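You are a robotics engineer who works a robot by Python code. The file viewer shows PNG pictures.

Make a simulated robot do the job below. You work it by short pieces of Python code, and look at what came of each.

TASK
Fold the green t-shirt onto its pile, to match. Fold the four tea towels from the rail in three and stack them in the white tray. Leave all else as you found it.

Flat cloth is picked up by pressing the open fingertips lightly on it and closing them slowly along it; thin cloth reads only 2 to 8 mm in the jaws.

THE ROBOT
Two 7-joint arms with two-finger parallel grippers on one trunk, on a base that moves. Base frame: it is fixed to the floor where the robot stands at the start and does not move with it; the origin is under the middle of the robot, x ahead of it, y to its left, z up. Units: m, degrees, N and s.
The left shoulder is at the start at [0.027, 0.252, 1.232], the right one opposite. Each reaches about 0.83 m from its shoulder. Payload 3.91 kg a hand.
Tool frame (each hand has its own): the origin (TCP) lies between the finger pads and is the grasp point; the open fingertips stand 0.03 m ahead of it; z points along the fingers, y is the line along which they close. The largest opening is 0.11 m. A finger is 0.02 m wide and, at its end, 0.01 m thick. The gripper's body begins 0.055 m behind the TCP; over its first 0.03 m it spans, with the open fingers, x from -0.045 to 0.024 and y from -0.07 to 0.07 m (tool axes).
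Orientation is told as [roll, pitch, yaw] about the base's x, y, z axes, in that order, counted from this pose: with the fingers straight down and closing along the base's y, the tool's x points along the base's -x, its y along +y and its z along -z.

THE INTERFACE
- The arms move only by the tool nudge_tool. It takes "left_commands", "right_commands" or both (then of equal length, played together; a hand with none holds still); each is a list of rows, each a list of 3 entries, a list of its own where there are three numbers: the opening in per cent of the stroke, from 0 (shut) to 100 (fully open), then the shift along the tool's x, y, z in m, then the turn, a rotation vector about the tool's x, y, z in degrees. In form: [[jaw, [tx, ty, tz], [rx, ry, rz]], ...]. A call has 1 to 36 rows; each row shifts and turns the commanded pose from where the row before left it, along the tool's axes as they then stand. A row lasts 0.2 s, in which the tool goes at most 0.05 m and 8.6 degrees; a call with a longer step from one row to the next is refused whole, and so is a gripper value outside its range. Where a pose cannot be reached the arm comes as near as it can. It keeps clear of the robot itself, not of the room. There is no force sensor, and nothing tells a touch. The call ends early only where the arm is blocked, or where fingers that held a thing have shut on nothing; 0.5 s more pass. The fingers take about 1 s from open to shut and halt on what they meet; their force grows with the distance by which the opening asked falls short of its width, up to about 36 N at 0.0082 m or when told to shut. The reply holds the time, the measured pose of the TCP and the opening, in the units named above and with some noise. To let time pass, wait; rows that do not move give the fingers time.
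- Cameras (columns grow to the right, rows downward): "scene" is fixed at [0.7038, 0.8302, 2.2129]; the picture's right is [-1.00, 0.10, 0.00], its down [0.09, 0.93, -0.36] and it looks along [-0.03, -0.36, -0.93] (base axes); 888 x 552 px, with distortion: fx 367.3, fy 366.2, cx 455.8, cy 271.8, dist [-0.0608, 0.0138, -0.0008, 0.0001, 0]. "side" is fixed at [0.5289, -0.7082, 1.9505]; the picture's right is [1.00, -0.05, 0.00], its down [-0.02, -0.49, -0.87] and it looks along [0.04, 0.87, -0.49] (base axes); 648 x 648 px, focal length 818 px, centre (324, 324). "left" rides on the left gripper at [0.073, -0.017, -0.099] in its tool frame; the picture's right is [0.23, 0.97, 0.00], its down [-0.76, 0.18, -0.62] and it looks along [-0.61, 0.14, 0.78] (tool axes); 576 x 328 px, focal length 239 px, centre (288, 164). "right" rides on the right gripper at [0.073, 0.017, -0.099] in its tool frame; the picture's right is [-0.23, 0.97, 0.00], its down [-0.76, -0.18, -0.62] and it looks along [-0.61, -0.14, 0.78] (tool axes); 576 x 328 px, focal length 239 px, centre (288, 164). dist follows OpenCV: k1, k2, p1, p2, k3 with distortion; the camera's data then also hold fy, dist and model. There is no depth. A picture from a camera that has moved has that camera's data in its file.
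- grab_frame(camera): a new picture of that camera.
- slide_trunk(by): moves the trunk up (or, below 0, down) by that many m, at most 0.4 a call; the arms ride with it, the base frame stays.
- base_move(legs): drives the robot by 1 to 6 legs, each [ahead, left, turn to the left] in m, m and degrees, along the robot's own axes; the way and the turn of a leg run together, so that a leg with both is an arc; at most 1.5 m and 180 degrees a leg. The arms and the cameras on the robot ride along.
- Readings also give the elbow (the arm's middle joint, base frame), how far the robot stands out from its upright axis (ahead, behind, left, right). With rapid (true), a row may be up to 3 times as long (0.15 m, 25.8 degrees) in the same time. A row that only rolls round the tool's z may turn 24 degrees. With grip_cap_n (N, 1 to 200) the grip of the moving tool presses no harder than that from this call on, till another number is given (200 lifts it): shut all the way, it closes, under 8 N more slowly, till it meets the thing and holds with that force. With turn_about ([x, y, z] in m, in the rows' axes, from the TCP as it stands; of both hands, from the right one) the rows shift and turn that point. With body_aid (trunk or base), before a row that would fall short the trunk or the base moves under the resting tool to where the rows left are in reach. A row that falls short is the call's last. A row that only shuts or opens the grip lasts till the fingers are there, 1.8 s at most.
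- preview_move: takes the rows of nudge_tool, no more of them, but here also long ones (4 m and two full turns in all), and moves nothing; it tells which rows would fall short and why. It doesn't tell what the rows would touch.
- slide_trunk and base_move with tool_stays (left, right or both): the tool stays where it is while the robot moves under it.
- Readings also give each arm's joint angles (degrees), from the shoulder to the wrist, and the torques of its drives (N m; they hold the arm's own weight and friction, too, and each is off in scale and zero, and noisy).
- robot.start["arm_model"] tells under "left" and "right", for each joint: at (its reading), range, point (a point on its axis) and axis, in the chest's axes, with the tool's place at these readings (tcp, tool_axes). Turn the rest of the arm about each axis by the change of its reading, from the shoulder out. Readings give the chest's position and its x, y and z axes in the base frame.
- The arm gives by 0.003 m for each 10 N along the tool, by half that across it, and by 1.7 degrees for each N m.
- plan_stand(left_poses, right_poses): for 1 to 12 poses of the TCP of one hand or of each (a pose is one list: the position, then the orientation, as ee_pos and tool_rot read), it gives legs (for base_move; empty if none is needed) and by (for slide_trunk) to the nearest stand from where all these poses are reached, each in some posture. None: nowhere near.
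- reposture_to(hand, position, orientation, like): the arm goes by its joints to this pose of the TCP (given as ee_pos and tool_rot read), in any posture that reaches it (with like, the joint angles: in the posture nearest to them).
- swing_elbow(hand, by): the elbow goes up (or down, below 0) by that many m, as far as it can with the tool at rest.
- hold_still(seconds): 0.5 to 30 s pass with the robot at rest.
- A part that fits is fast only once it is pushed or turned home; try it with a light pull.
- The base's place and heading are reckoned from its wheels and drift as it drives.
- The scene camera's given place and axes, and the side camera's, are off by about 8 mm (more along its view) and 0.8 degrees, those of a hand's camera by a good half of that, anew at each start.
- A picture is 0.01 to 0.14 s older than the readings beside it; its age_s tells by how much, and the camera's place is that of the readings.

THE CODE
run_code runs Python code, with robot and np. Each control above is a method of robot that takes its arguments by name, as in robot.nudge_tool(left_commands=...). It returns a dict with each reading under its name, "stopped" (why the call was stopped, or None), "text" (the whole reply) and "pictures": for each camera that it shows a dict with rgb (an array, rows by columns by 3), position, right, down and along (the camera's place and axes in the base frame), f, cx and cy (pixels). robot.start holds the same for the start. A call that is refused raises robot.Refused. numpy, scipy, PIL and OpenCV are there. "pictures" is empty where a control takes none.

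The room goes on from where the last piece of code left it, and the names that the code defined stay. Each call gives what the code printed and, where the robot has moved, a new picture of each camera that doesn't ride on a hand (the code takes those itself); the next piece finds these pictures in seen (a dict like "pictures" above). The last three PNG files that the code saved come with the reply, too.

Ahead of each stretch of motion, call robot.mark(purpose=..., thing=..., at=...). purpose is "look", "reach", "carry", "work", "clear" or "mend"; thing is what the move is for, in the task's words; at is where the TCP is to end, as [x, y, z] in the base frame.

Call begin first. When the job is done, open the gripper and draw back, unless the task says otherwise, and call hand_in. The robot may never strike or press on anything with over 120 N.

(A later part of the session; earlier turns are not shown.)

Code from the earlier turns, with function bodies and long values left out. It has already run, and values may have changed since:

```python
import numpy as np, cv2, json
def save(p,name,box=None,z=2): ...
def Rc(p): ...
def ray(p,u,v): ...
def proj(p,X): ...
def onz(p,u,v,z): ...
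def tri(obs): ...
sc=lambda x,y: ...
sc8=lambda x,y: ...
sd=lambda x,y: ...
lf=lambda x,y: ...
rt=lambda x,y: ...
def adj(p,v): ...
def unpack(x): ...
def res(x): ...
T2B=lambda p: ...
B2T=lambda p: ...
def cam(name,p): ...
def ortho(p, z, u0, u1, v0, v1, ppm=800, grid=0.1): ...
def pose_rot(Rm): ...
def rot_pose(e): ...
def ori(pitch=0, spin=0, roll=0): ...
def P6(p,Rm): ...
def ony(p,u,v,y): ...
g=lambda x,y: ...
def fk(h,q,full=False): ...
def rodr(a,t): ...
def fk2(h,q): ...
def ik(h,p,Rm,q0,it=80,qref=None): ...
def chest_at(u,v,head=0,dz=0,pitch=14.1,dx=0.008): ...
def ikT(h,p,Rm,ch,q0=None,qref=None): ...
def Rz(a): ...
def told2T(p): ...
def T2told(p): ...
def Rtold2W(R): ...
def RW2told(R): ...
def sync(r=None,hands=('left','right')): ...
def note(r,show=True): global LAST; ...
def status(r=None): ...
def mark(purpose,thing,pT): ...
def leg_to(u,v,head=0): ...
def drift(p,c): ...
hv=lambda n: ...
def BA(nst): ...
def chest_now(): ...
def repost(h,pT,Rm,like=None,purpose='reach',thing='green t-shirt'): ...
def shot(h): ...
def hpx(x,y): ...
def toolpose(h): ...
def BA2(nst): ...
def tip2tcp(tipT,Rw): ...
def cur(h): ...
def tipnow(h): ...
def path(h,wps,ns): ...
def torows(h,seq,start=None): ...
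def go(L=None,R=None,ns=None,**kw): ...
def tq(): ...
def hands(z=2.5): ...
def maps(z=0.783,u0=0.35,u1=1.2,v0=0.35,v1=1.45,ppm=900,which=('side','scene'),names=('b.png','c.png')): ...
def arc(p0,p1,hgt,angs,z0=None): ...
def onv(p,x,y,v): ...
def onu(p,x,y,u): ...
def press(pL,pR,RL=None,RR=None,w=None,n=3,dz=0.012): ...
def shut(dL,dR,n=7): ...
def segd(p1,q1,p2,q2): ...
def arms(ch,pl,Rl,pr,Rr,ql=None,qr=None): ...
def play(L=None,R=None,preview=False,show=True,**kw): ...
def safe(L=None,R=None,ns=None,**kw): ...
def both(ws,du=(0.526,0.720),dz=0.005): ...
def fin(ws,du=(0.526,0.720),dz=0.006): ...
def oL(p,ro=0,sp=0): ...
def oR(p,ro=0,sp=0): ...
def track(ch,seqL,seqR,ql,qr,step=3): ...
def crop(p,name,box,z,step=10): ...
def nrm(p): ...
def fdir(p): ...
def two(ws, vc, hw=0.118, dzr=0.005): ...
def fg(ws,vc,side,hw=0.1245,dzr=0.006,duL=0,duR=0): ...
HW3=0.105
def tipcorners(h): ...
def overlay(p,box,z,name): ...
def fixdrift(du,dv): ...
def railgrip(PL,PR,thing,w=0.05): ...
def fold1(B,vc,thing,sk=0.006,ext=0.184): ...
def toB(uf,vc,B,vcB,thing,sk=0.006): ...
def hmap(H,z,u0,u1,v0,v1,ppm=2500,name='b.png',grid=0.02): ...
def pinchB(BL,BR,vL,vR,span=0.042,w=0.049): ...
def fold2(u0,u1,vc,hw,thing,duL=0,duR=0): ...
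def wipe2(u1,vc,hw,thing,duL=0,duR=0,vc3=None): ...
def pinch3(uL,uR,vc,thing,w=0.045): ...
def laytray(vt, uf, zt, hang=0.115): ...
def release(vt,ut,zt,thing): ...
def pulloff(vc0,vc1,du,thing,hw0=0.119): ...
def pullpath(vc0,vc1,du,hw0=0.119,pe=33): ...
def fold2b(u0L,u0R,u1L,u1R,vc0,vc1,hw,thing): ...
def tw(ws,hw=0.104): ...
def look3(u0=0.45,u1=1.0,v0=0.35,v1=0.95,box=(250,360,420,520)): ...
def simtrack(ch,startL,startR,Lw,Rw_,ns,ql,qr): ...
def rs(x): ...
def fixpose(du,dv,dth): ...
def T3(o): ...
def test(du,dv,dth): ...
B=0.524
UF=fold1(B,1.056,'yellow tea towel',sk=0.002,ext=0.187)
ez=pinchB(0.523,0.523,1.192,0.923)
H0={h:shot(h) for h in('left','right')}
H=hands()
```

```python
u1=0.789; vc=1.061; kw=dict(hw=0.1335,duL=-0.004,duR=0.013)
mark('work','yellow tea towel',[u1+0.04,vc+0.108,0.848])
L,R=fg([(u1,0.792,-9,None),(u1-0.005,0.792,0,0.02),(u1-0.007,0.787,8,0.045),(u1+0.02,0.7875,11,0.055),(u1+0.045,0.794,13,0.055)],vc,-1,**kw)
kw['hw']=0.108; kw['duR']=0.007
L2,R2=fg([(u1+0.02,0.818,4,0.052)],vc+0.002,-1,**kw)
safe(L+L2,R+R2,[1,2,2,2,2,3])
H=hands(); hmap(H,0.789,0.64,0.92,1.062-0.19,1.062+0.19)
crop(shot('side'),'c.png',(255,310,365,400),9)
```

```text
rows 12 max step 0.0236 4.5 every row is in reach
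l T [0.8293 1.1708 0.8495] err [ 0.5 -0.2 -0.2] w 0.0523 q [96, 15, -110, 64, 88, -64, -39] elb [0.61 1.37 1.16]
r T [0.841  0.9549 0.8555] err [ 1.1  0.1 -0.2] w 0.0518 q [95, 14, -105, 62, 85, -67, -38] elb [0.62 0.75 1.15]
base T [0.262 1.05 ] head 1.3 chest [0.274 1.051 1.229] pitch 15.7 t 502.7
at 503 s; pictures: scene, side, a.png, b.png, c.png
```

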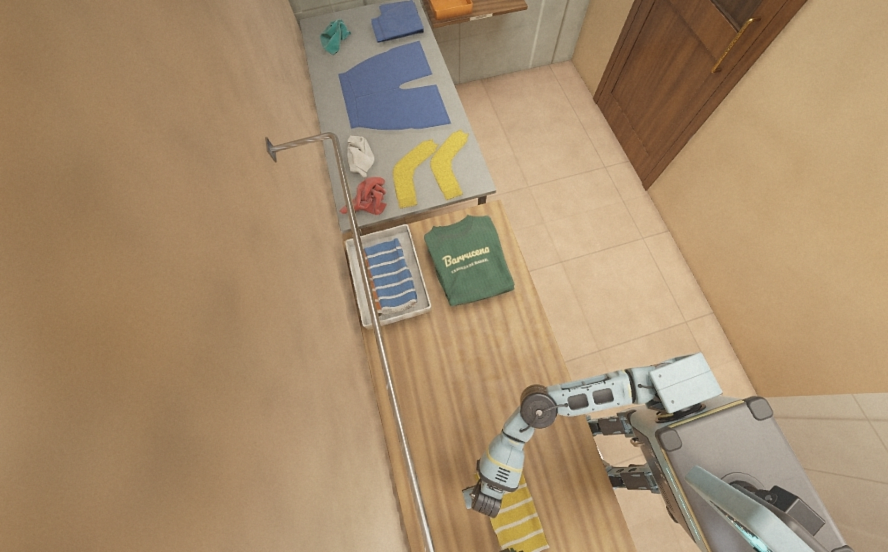

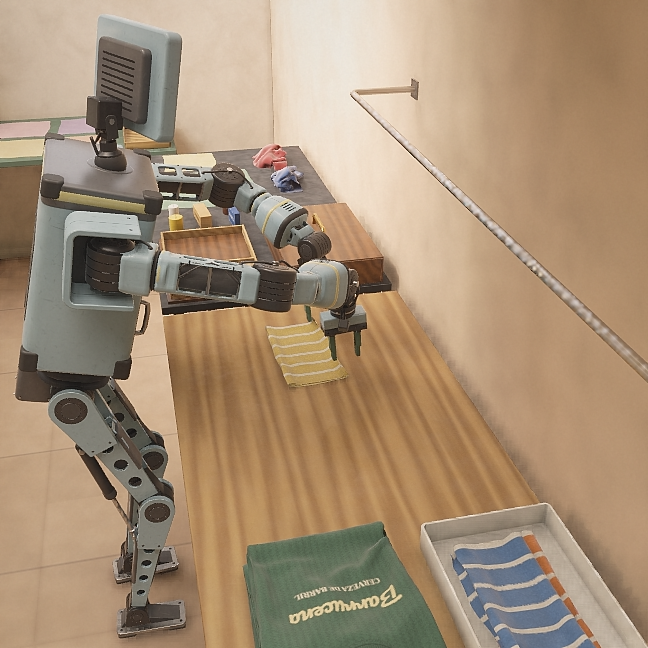

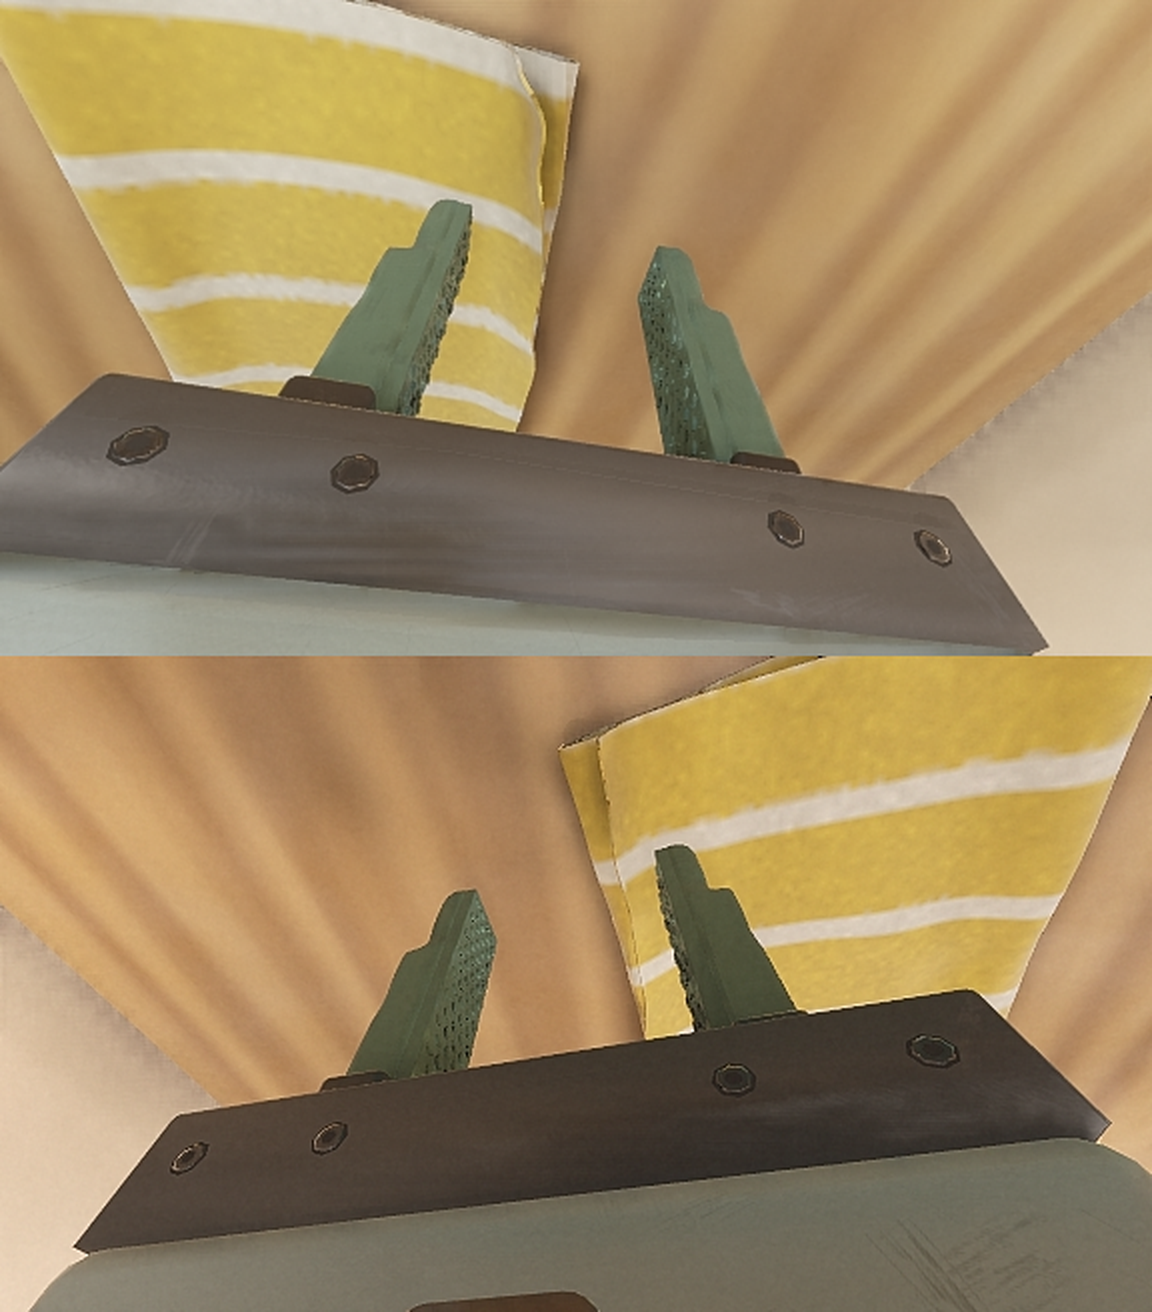

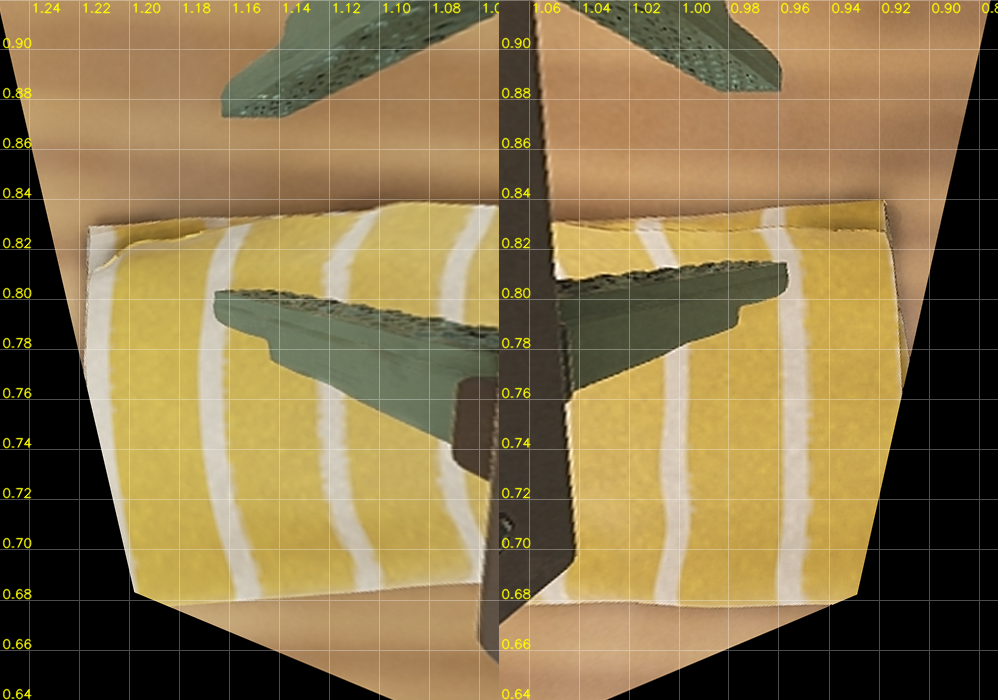

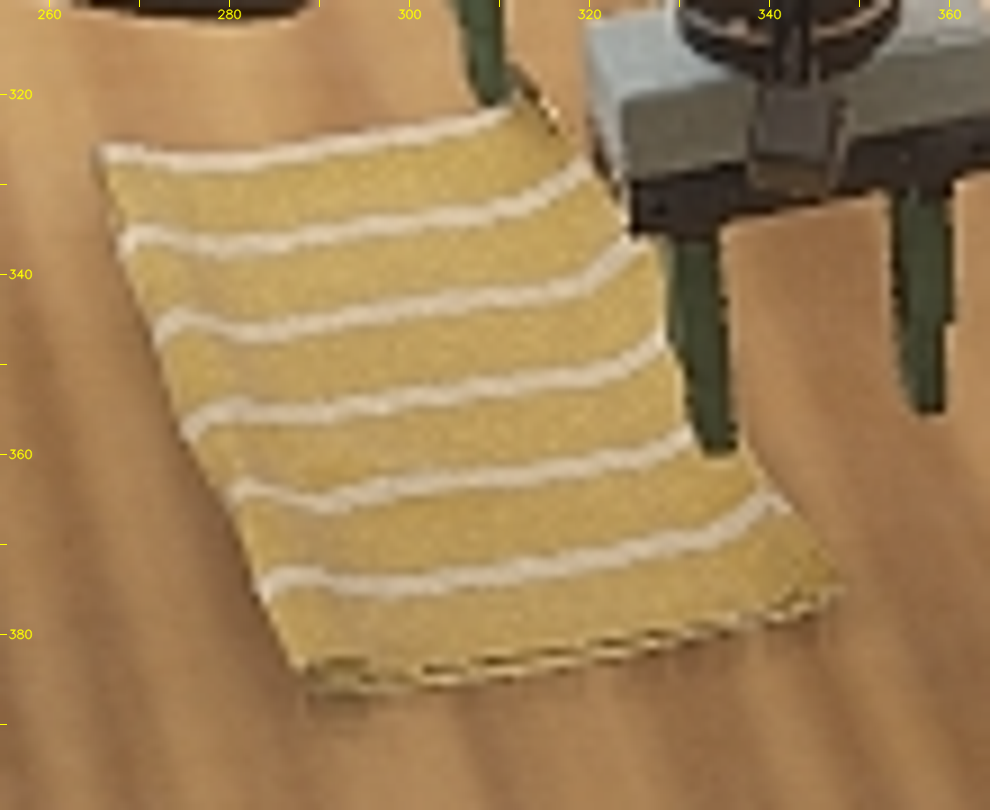

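```python
pinch3(0.800,0.803,1.066,'yellow tea towel')
H=hands()
```

```text
rows 4 max step 0.0142 3.0 every row is in reach
press {'left': 2.9, 'right': 1.6}
rows 9 max step 0.0038 0.4 every row is in reach
l T [0.8036 1.1689 0.8097] err [ 1.3 -1.9  1.4] w 0.0031 q [91, 10, -109, 54, 96, -69, -48] elb [0.61 1.34 1.13]
r T [0.8069 0.9618 0.8149] err [1.1 1.  0.3] w 0.0055 q [89, 10, -102, 54, 91, -73, -45] elb [0.62 0.77 1.12]
base T [0.262 1.05 ] head 1.3 chest [0.274 1.051 1.229] pitch 15.7 t 505.8
at 506 s; pictures: scene, side, b.png, a.png
```

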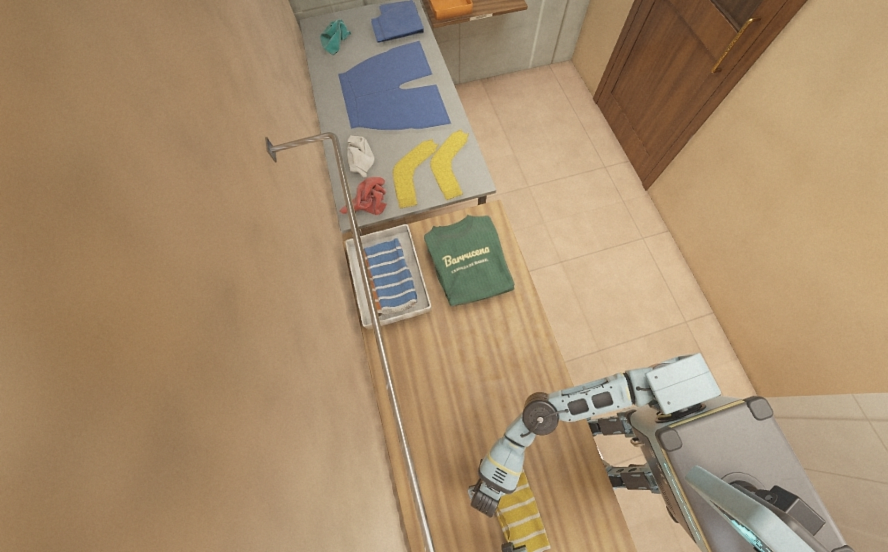

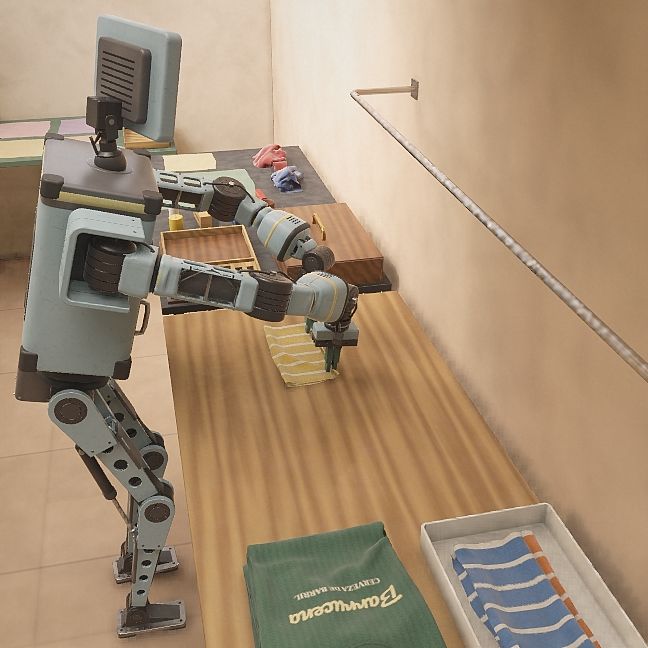

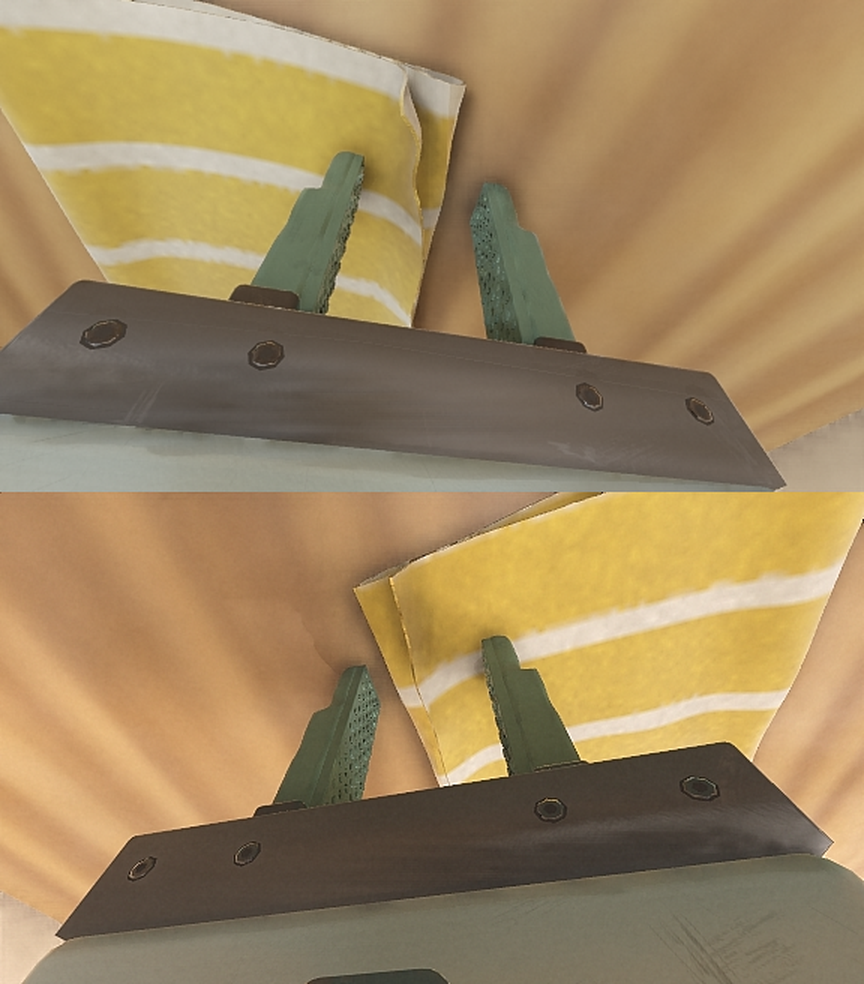

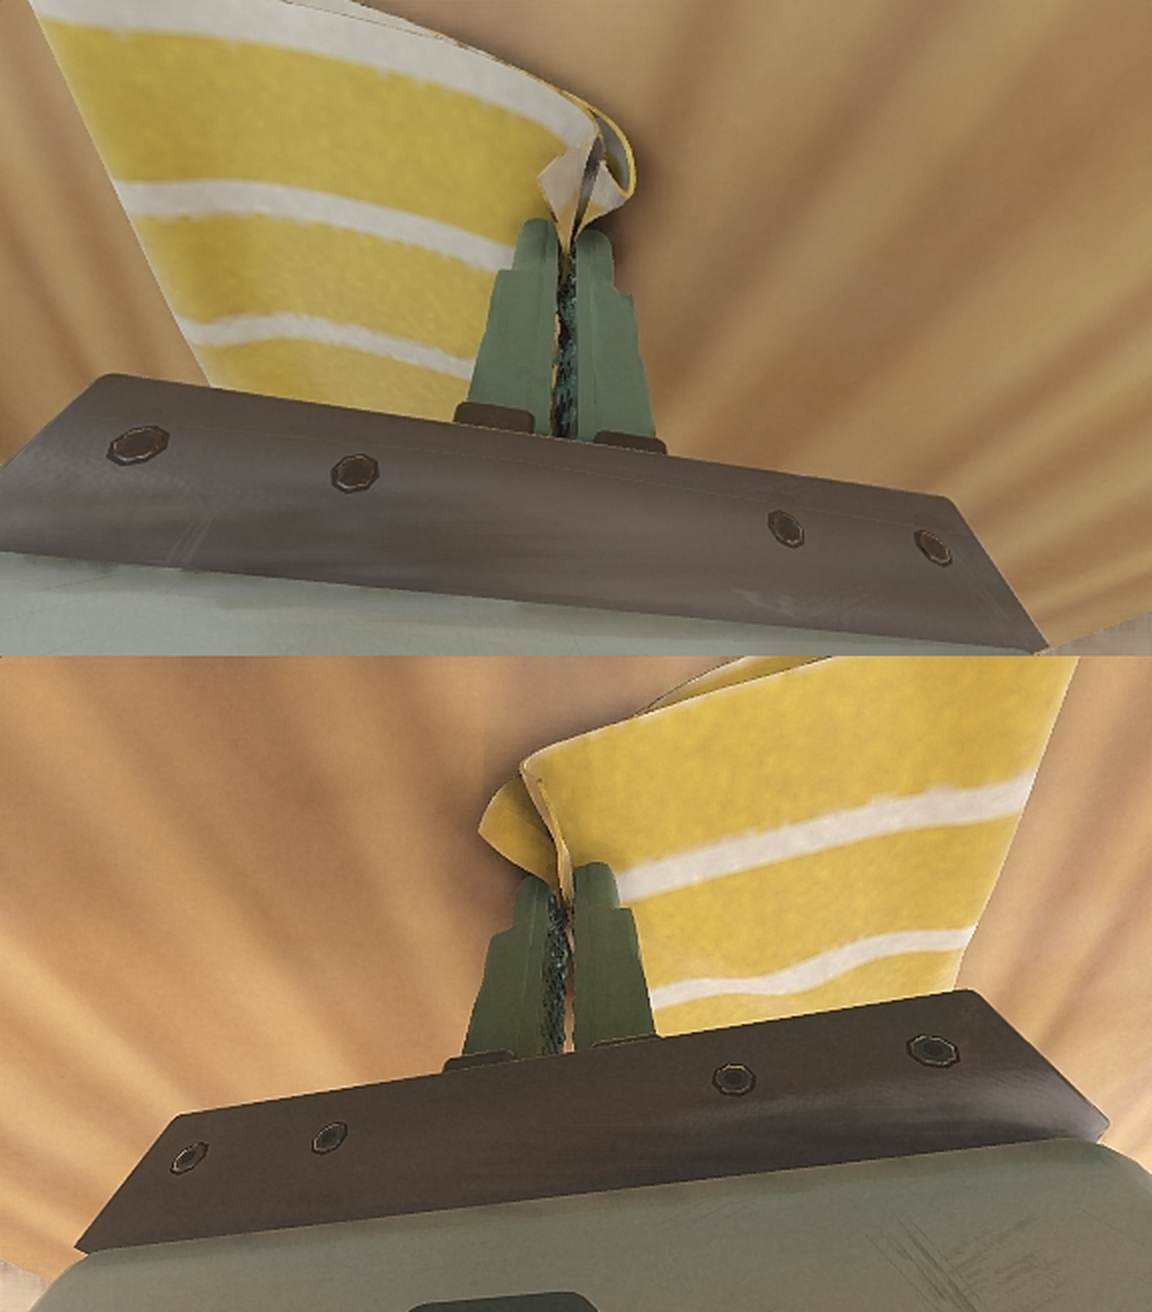

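```python
mark('carry','yellow tea towel',[0.905,0.234,0.86])
L,R=fg([(0.795,0.85,0,None)],1.06,-1,hw=HW3,dzr=0.0063,duR=0.002)
safe(L,R,[4])
H=hands(); crop(shot('side'),'c.png',(255,300,375,400),8)
```

```text
rows 4 max step 0.0182 1.8 every row is in reach
l T [0.7952 1.1651 0.8802] err [0.2 0.2 0.2] w 0.0031 q [100, 18, -110, 74, 91, -68, -34] elb [0.61 1.39 1.18]
r T [0.7985 0.9546 0.8859] err [ 1.5 -0.1 -0.4] w 0.0029 q [98, 19, -104, 75, 87, -72, -32] elb [0.62 0.72 1.17]
base T [0.262 1.05 ] head 1.3 chest [0.274 1.051 1.229] pitch 15.7 t 507.1
at 507 s; pictures: scene, side, a.png, c.png
```

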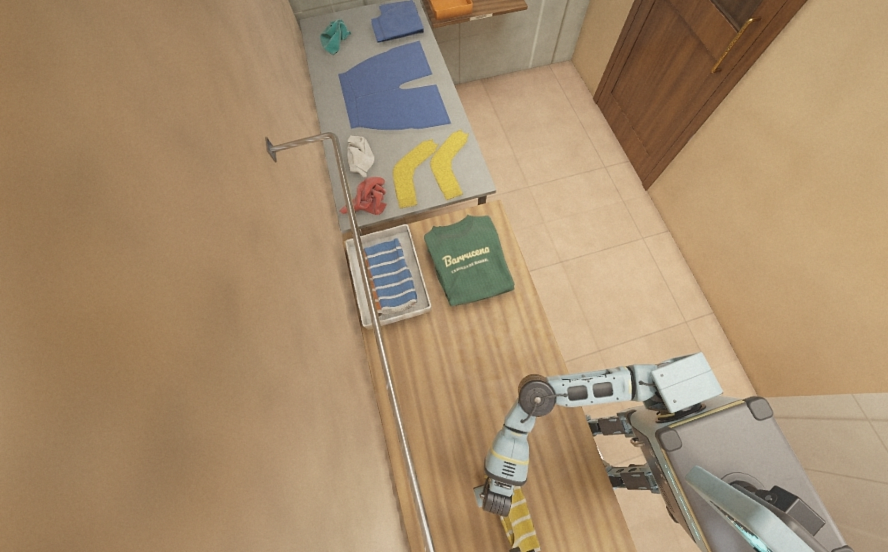

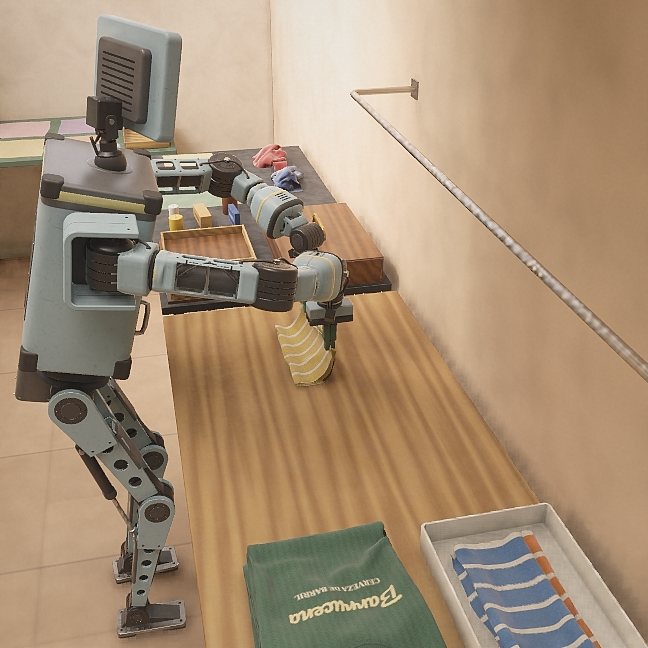

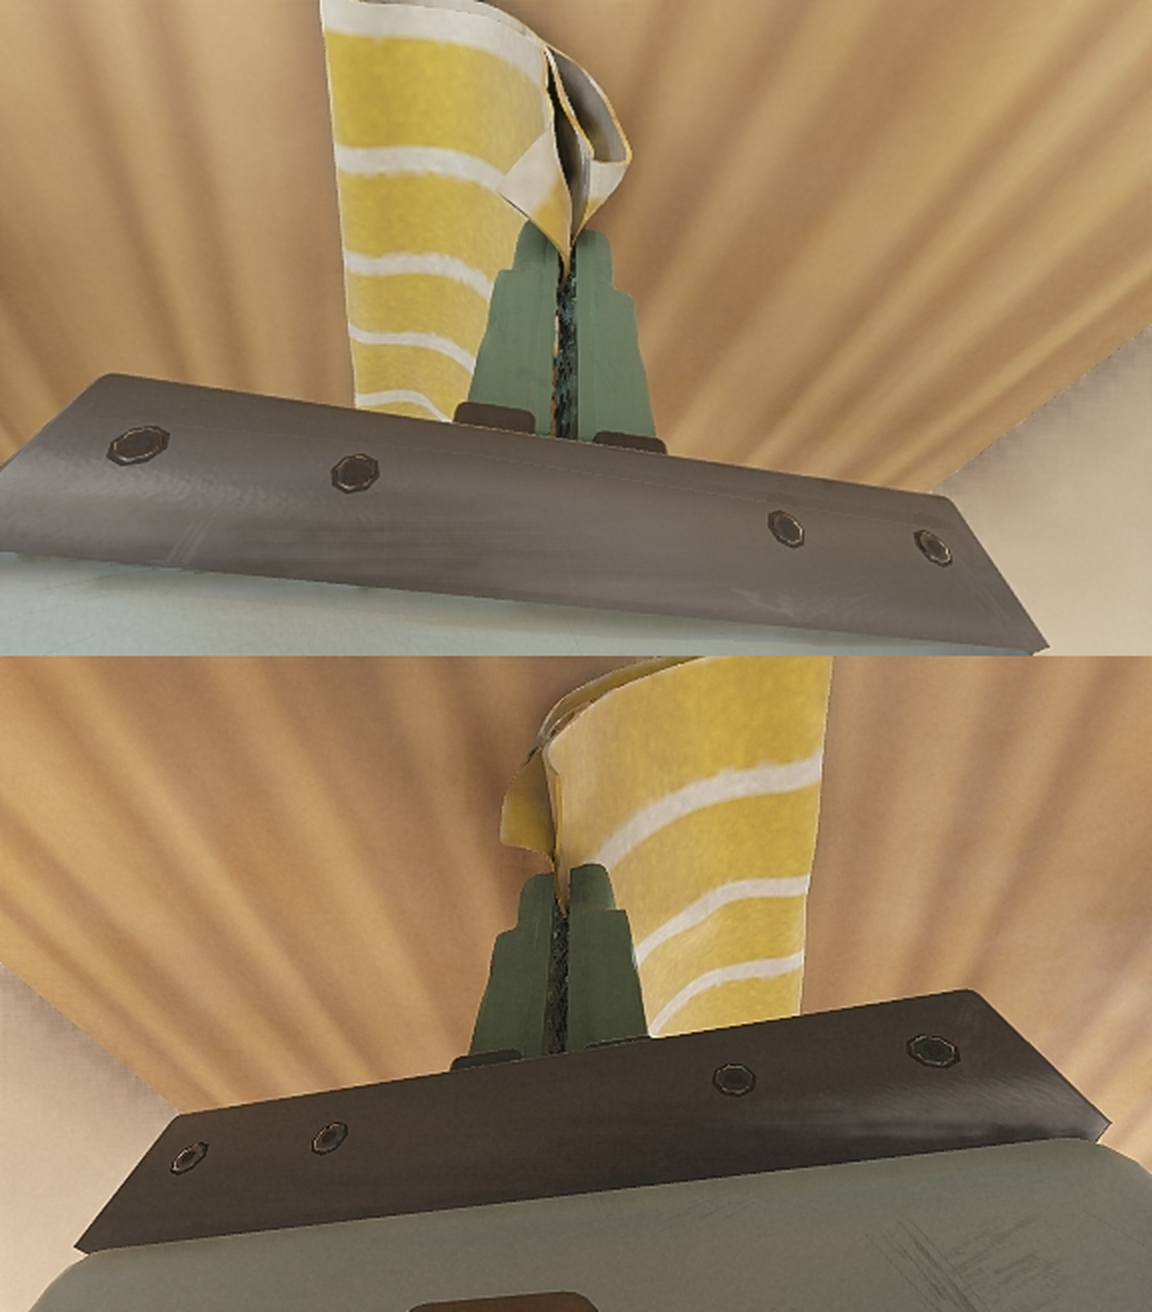

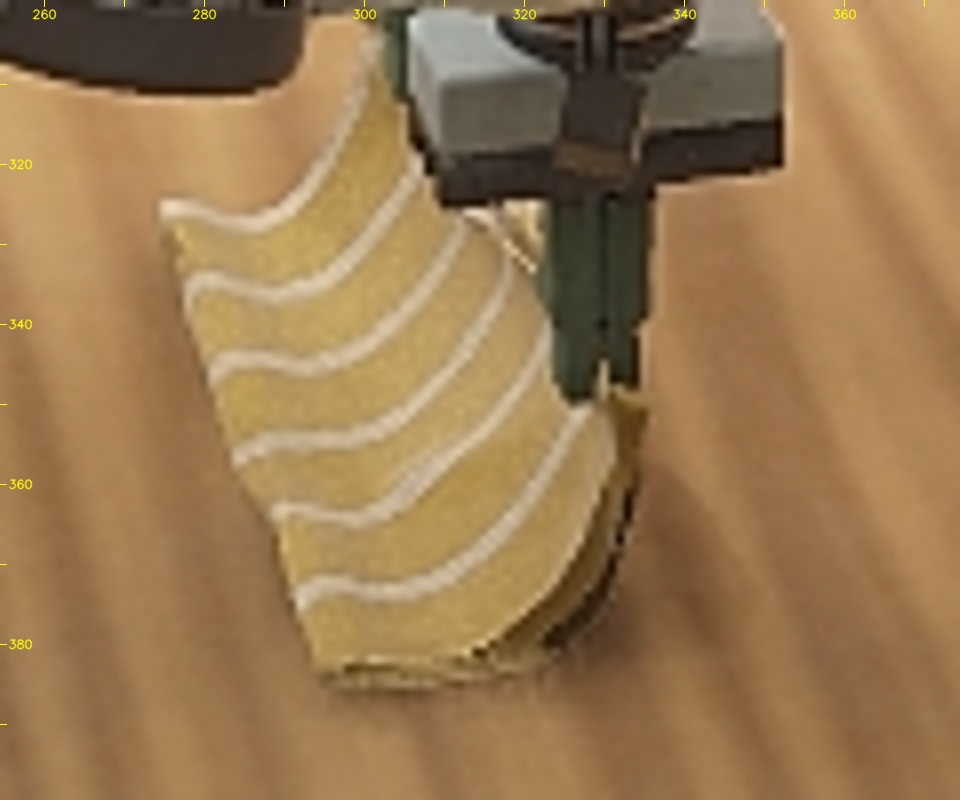

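```python
crop(H['right'],'a.png',(230,30,330,150),8)
S={c:shot(c) for c in('side','scene')}
crop(S['side'],'b.png',(310,325,350,390),14)
print(T3([(H['right'],251,92),(S['side'],335,348.5)]))
print(np.round(cur('right')[0],3))
```

```text
(array([0.8116, 0.9276, 0.8669]), [[-3.8, 0.7], [-0.8, 0.2]])
[0.797 0.955 0.856]
at 507 s; pictures: a.png, b.png
```

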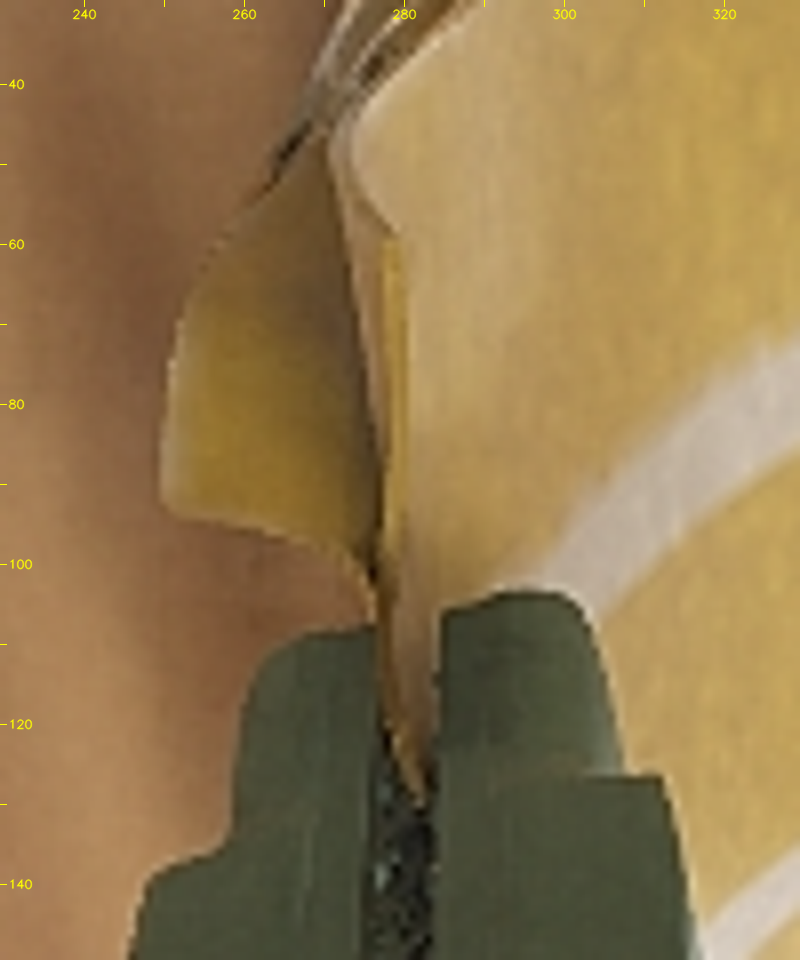

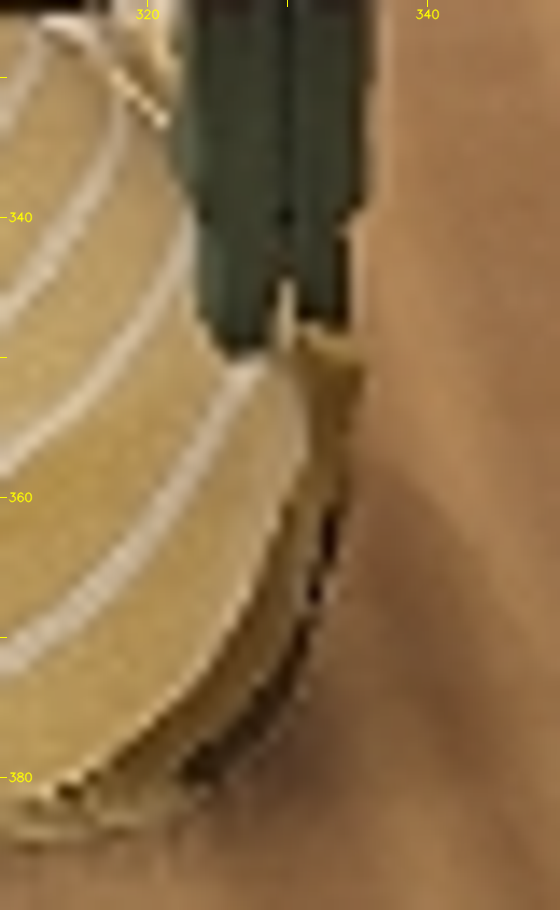

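```python
L,R=fg([(0.83,0.995,18,None)],1.02,-1,hw=HW3,dzr=0.0063,duR=0.004)
safe(L,R,[5])
H=hands(); crop(shot('side'),'c.png',(290,260,400,400),7)
print(leg_to(0.262,0.225,0))
```

```text
rows 5 max step 0.0305 3.6 every row is in reach
l T [0.8214 1.1249 1.0228] err [ 0.6  0.  -0.7] w 0.0031 q [115, 18, -107, 86, 83, -70, -20] elb [0.61 1.38 1.27]
r T [0.8261 0.9154 1.0285] err [ 1.3  0.6 -1.3] w 0.0029 q [112, 31, -102, 93, 79, -73, -24] elb [0.6  0.66 1.25]
base T [0.262 1.05 ] head 1.3 chest [0.273 1.051 1.23 ] pitch 15.5 t 508.8
[-0.0097, -0.8252, -1.3]
at 510 s; pictures: scene, side, a.png, c.png
```

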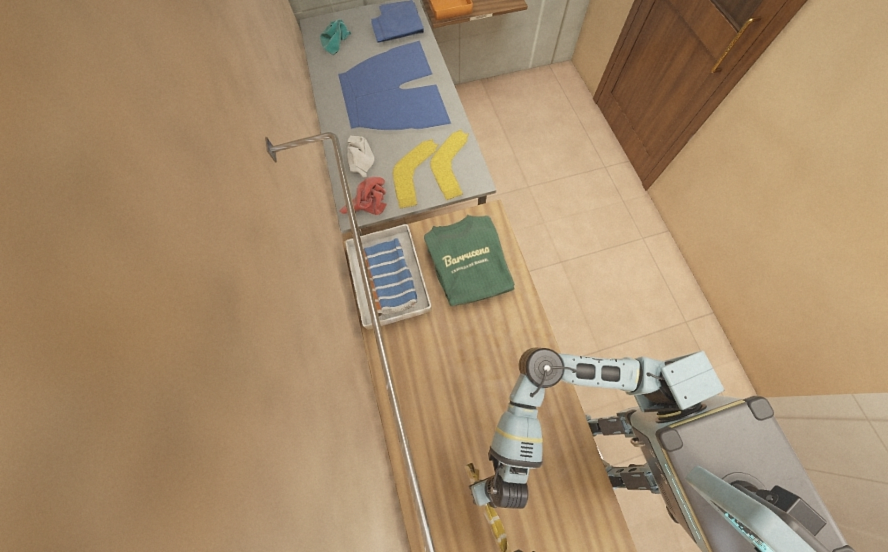

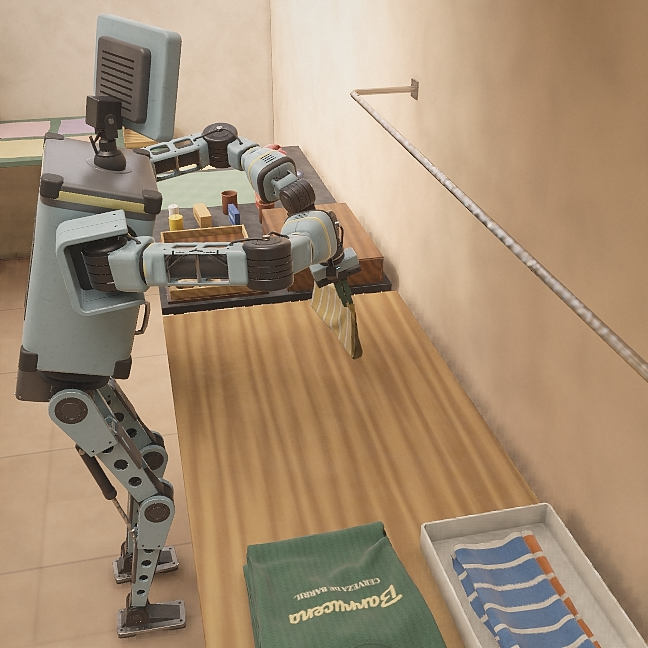

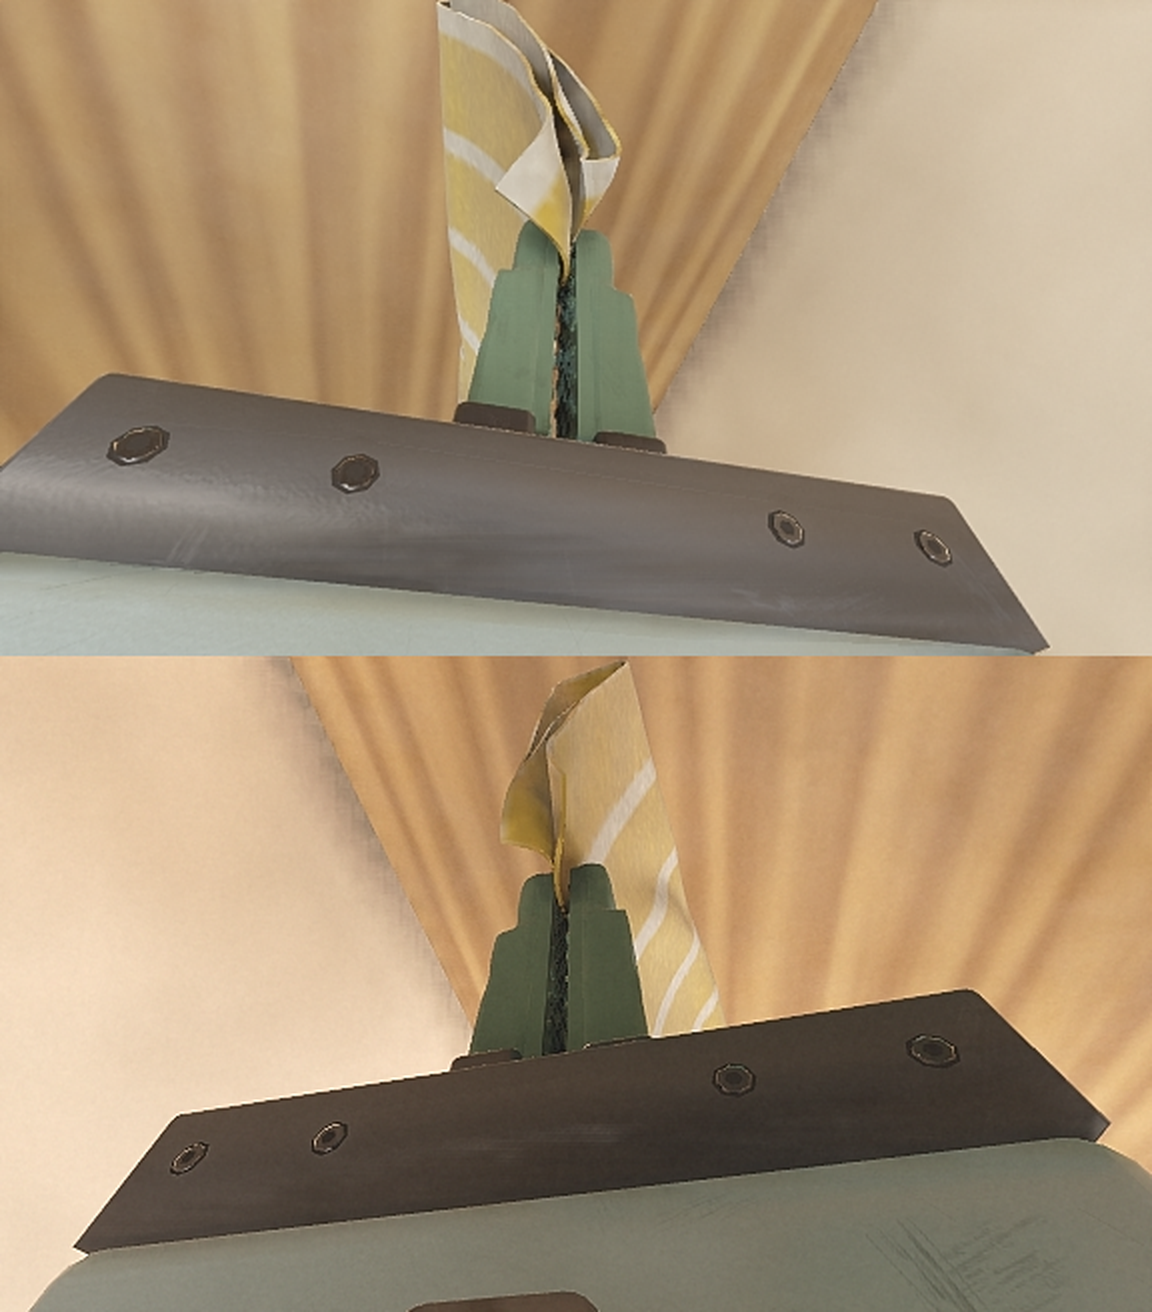

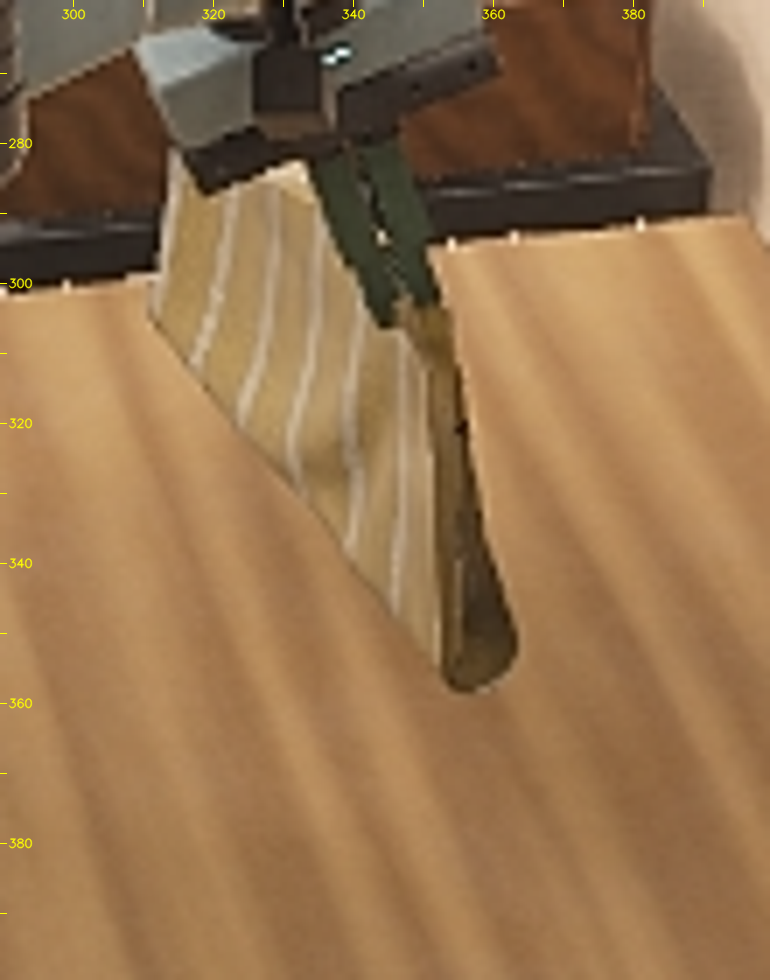

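```python
r=robot.base_move(legs=[leg_to(0.25,0.222,0.3)]); note(r,False); sync(r); status(r)
S={c:shot(c) for c in('side','scene')}
overlay(S['side'],(380,400,540,620),4,'a.png')
overlay(S['scene'],(380,190,480,310),8,'b.png')
for h in('left','right'):
    tc=tipcorners(h); print(h,np.round(proj(S['side'],tc.mean(0)),1).tolist(),np.round(proj(S['scene'],tc.mean(0)),1).tolist())
H={h:shot(h) for h in('left','right')}; hmap(H,0.80,0.78,1.12,0.128-0.2,0.128+0.2,name='c.png')
```

```text
l T [0.804  0.2758 1.0231] err [0. 0. 0.] w 0.0031 q [115, 18, -107, 86, 83, -70, -20] elb [0.6  0.54 1.27]
r T [0.7992 0.0663 1.0291] err [0. 0. 0.] w 0.0029 q [112, 31, -102, 93, 79, -73, -24] elb [ 0.56 -0.18  1.25]
base T [0.238 0.224] head -1.3 chest [0.253 0.226 1.23 ] pitch 15.5 t 518.5
left [[421.9, 474.0]] [[430.2, 283.6]]
right [[463.2, 557.5]] [[416.4, 230.6]]
at 518 s; pictures: scene, side, a.png, b.png, c.png
```

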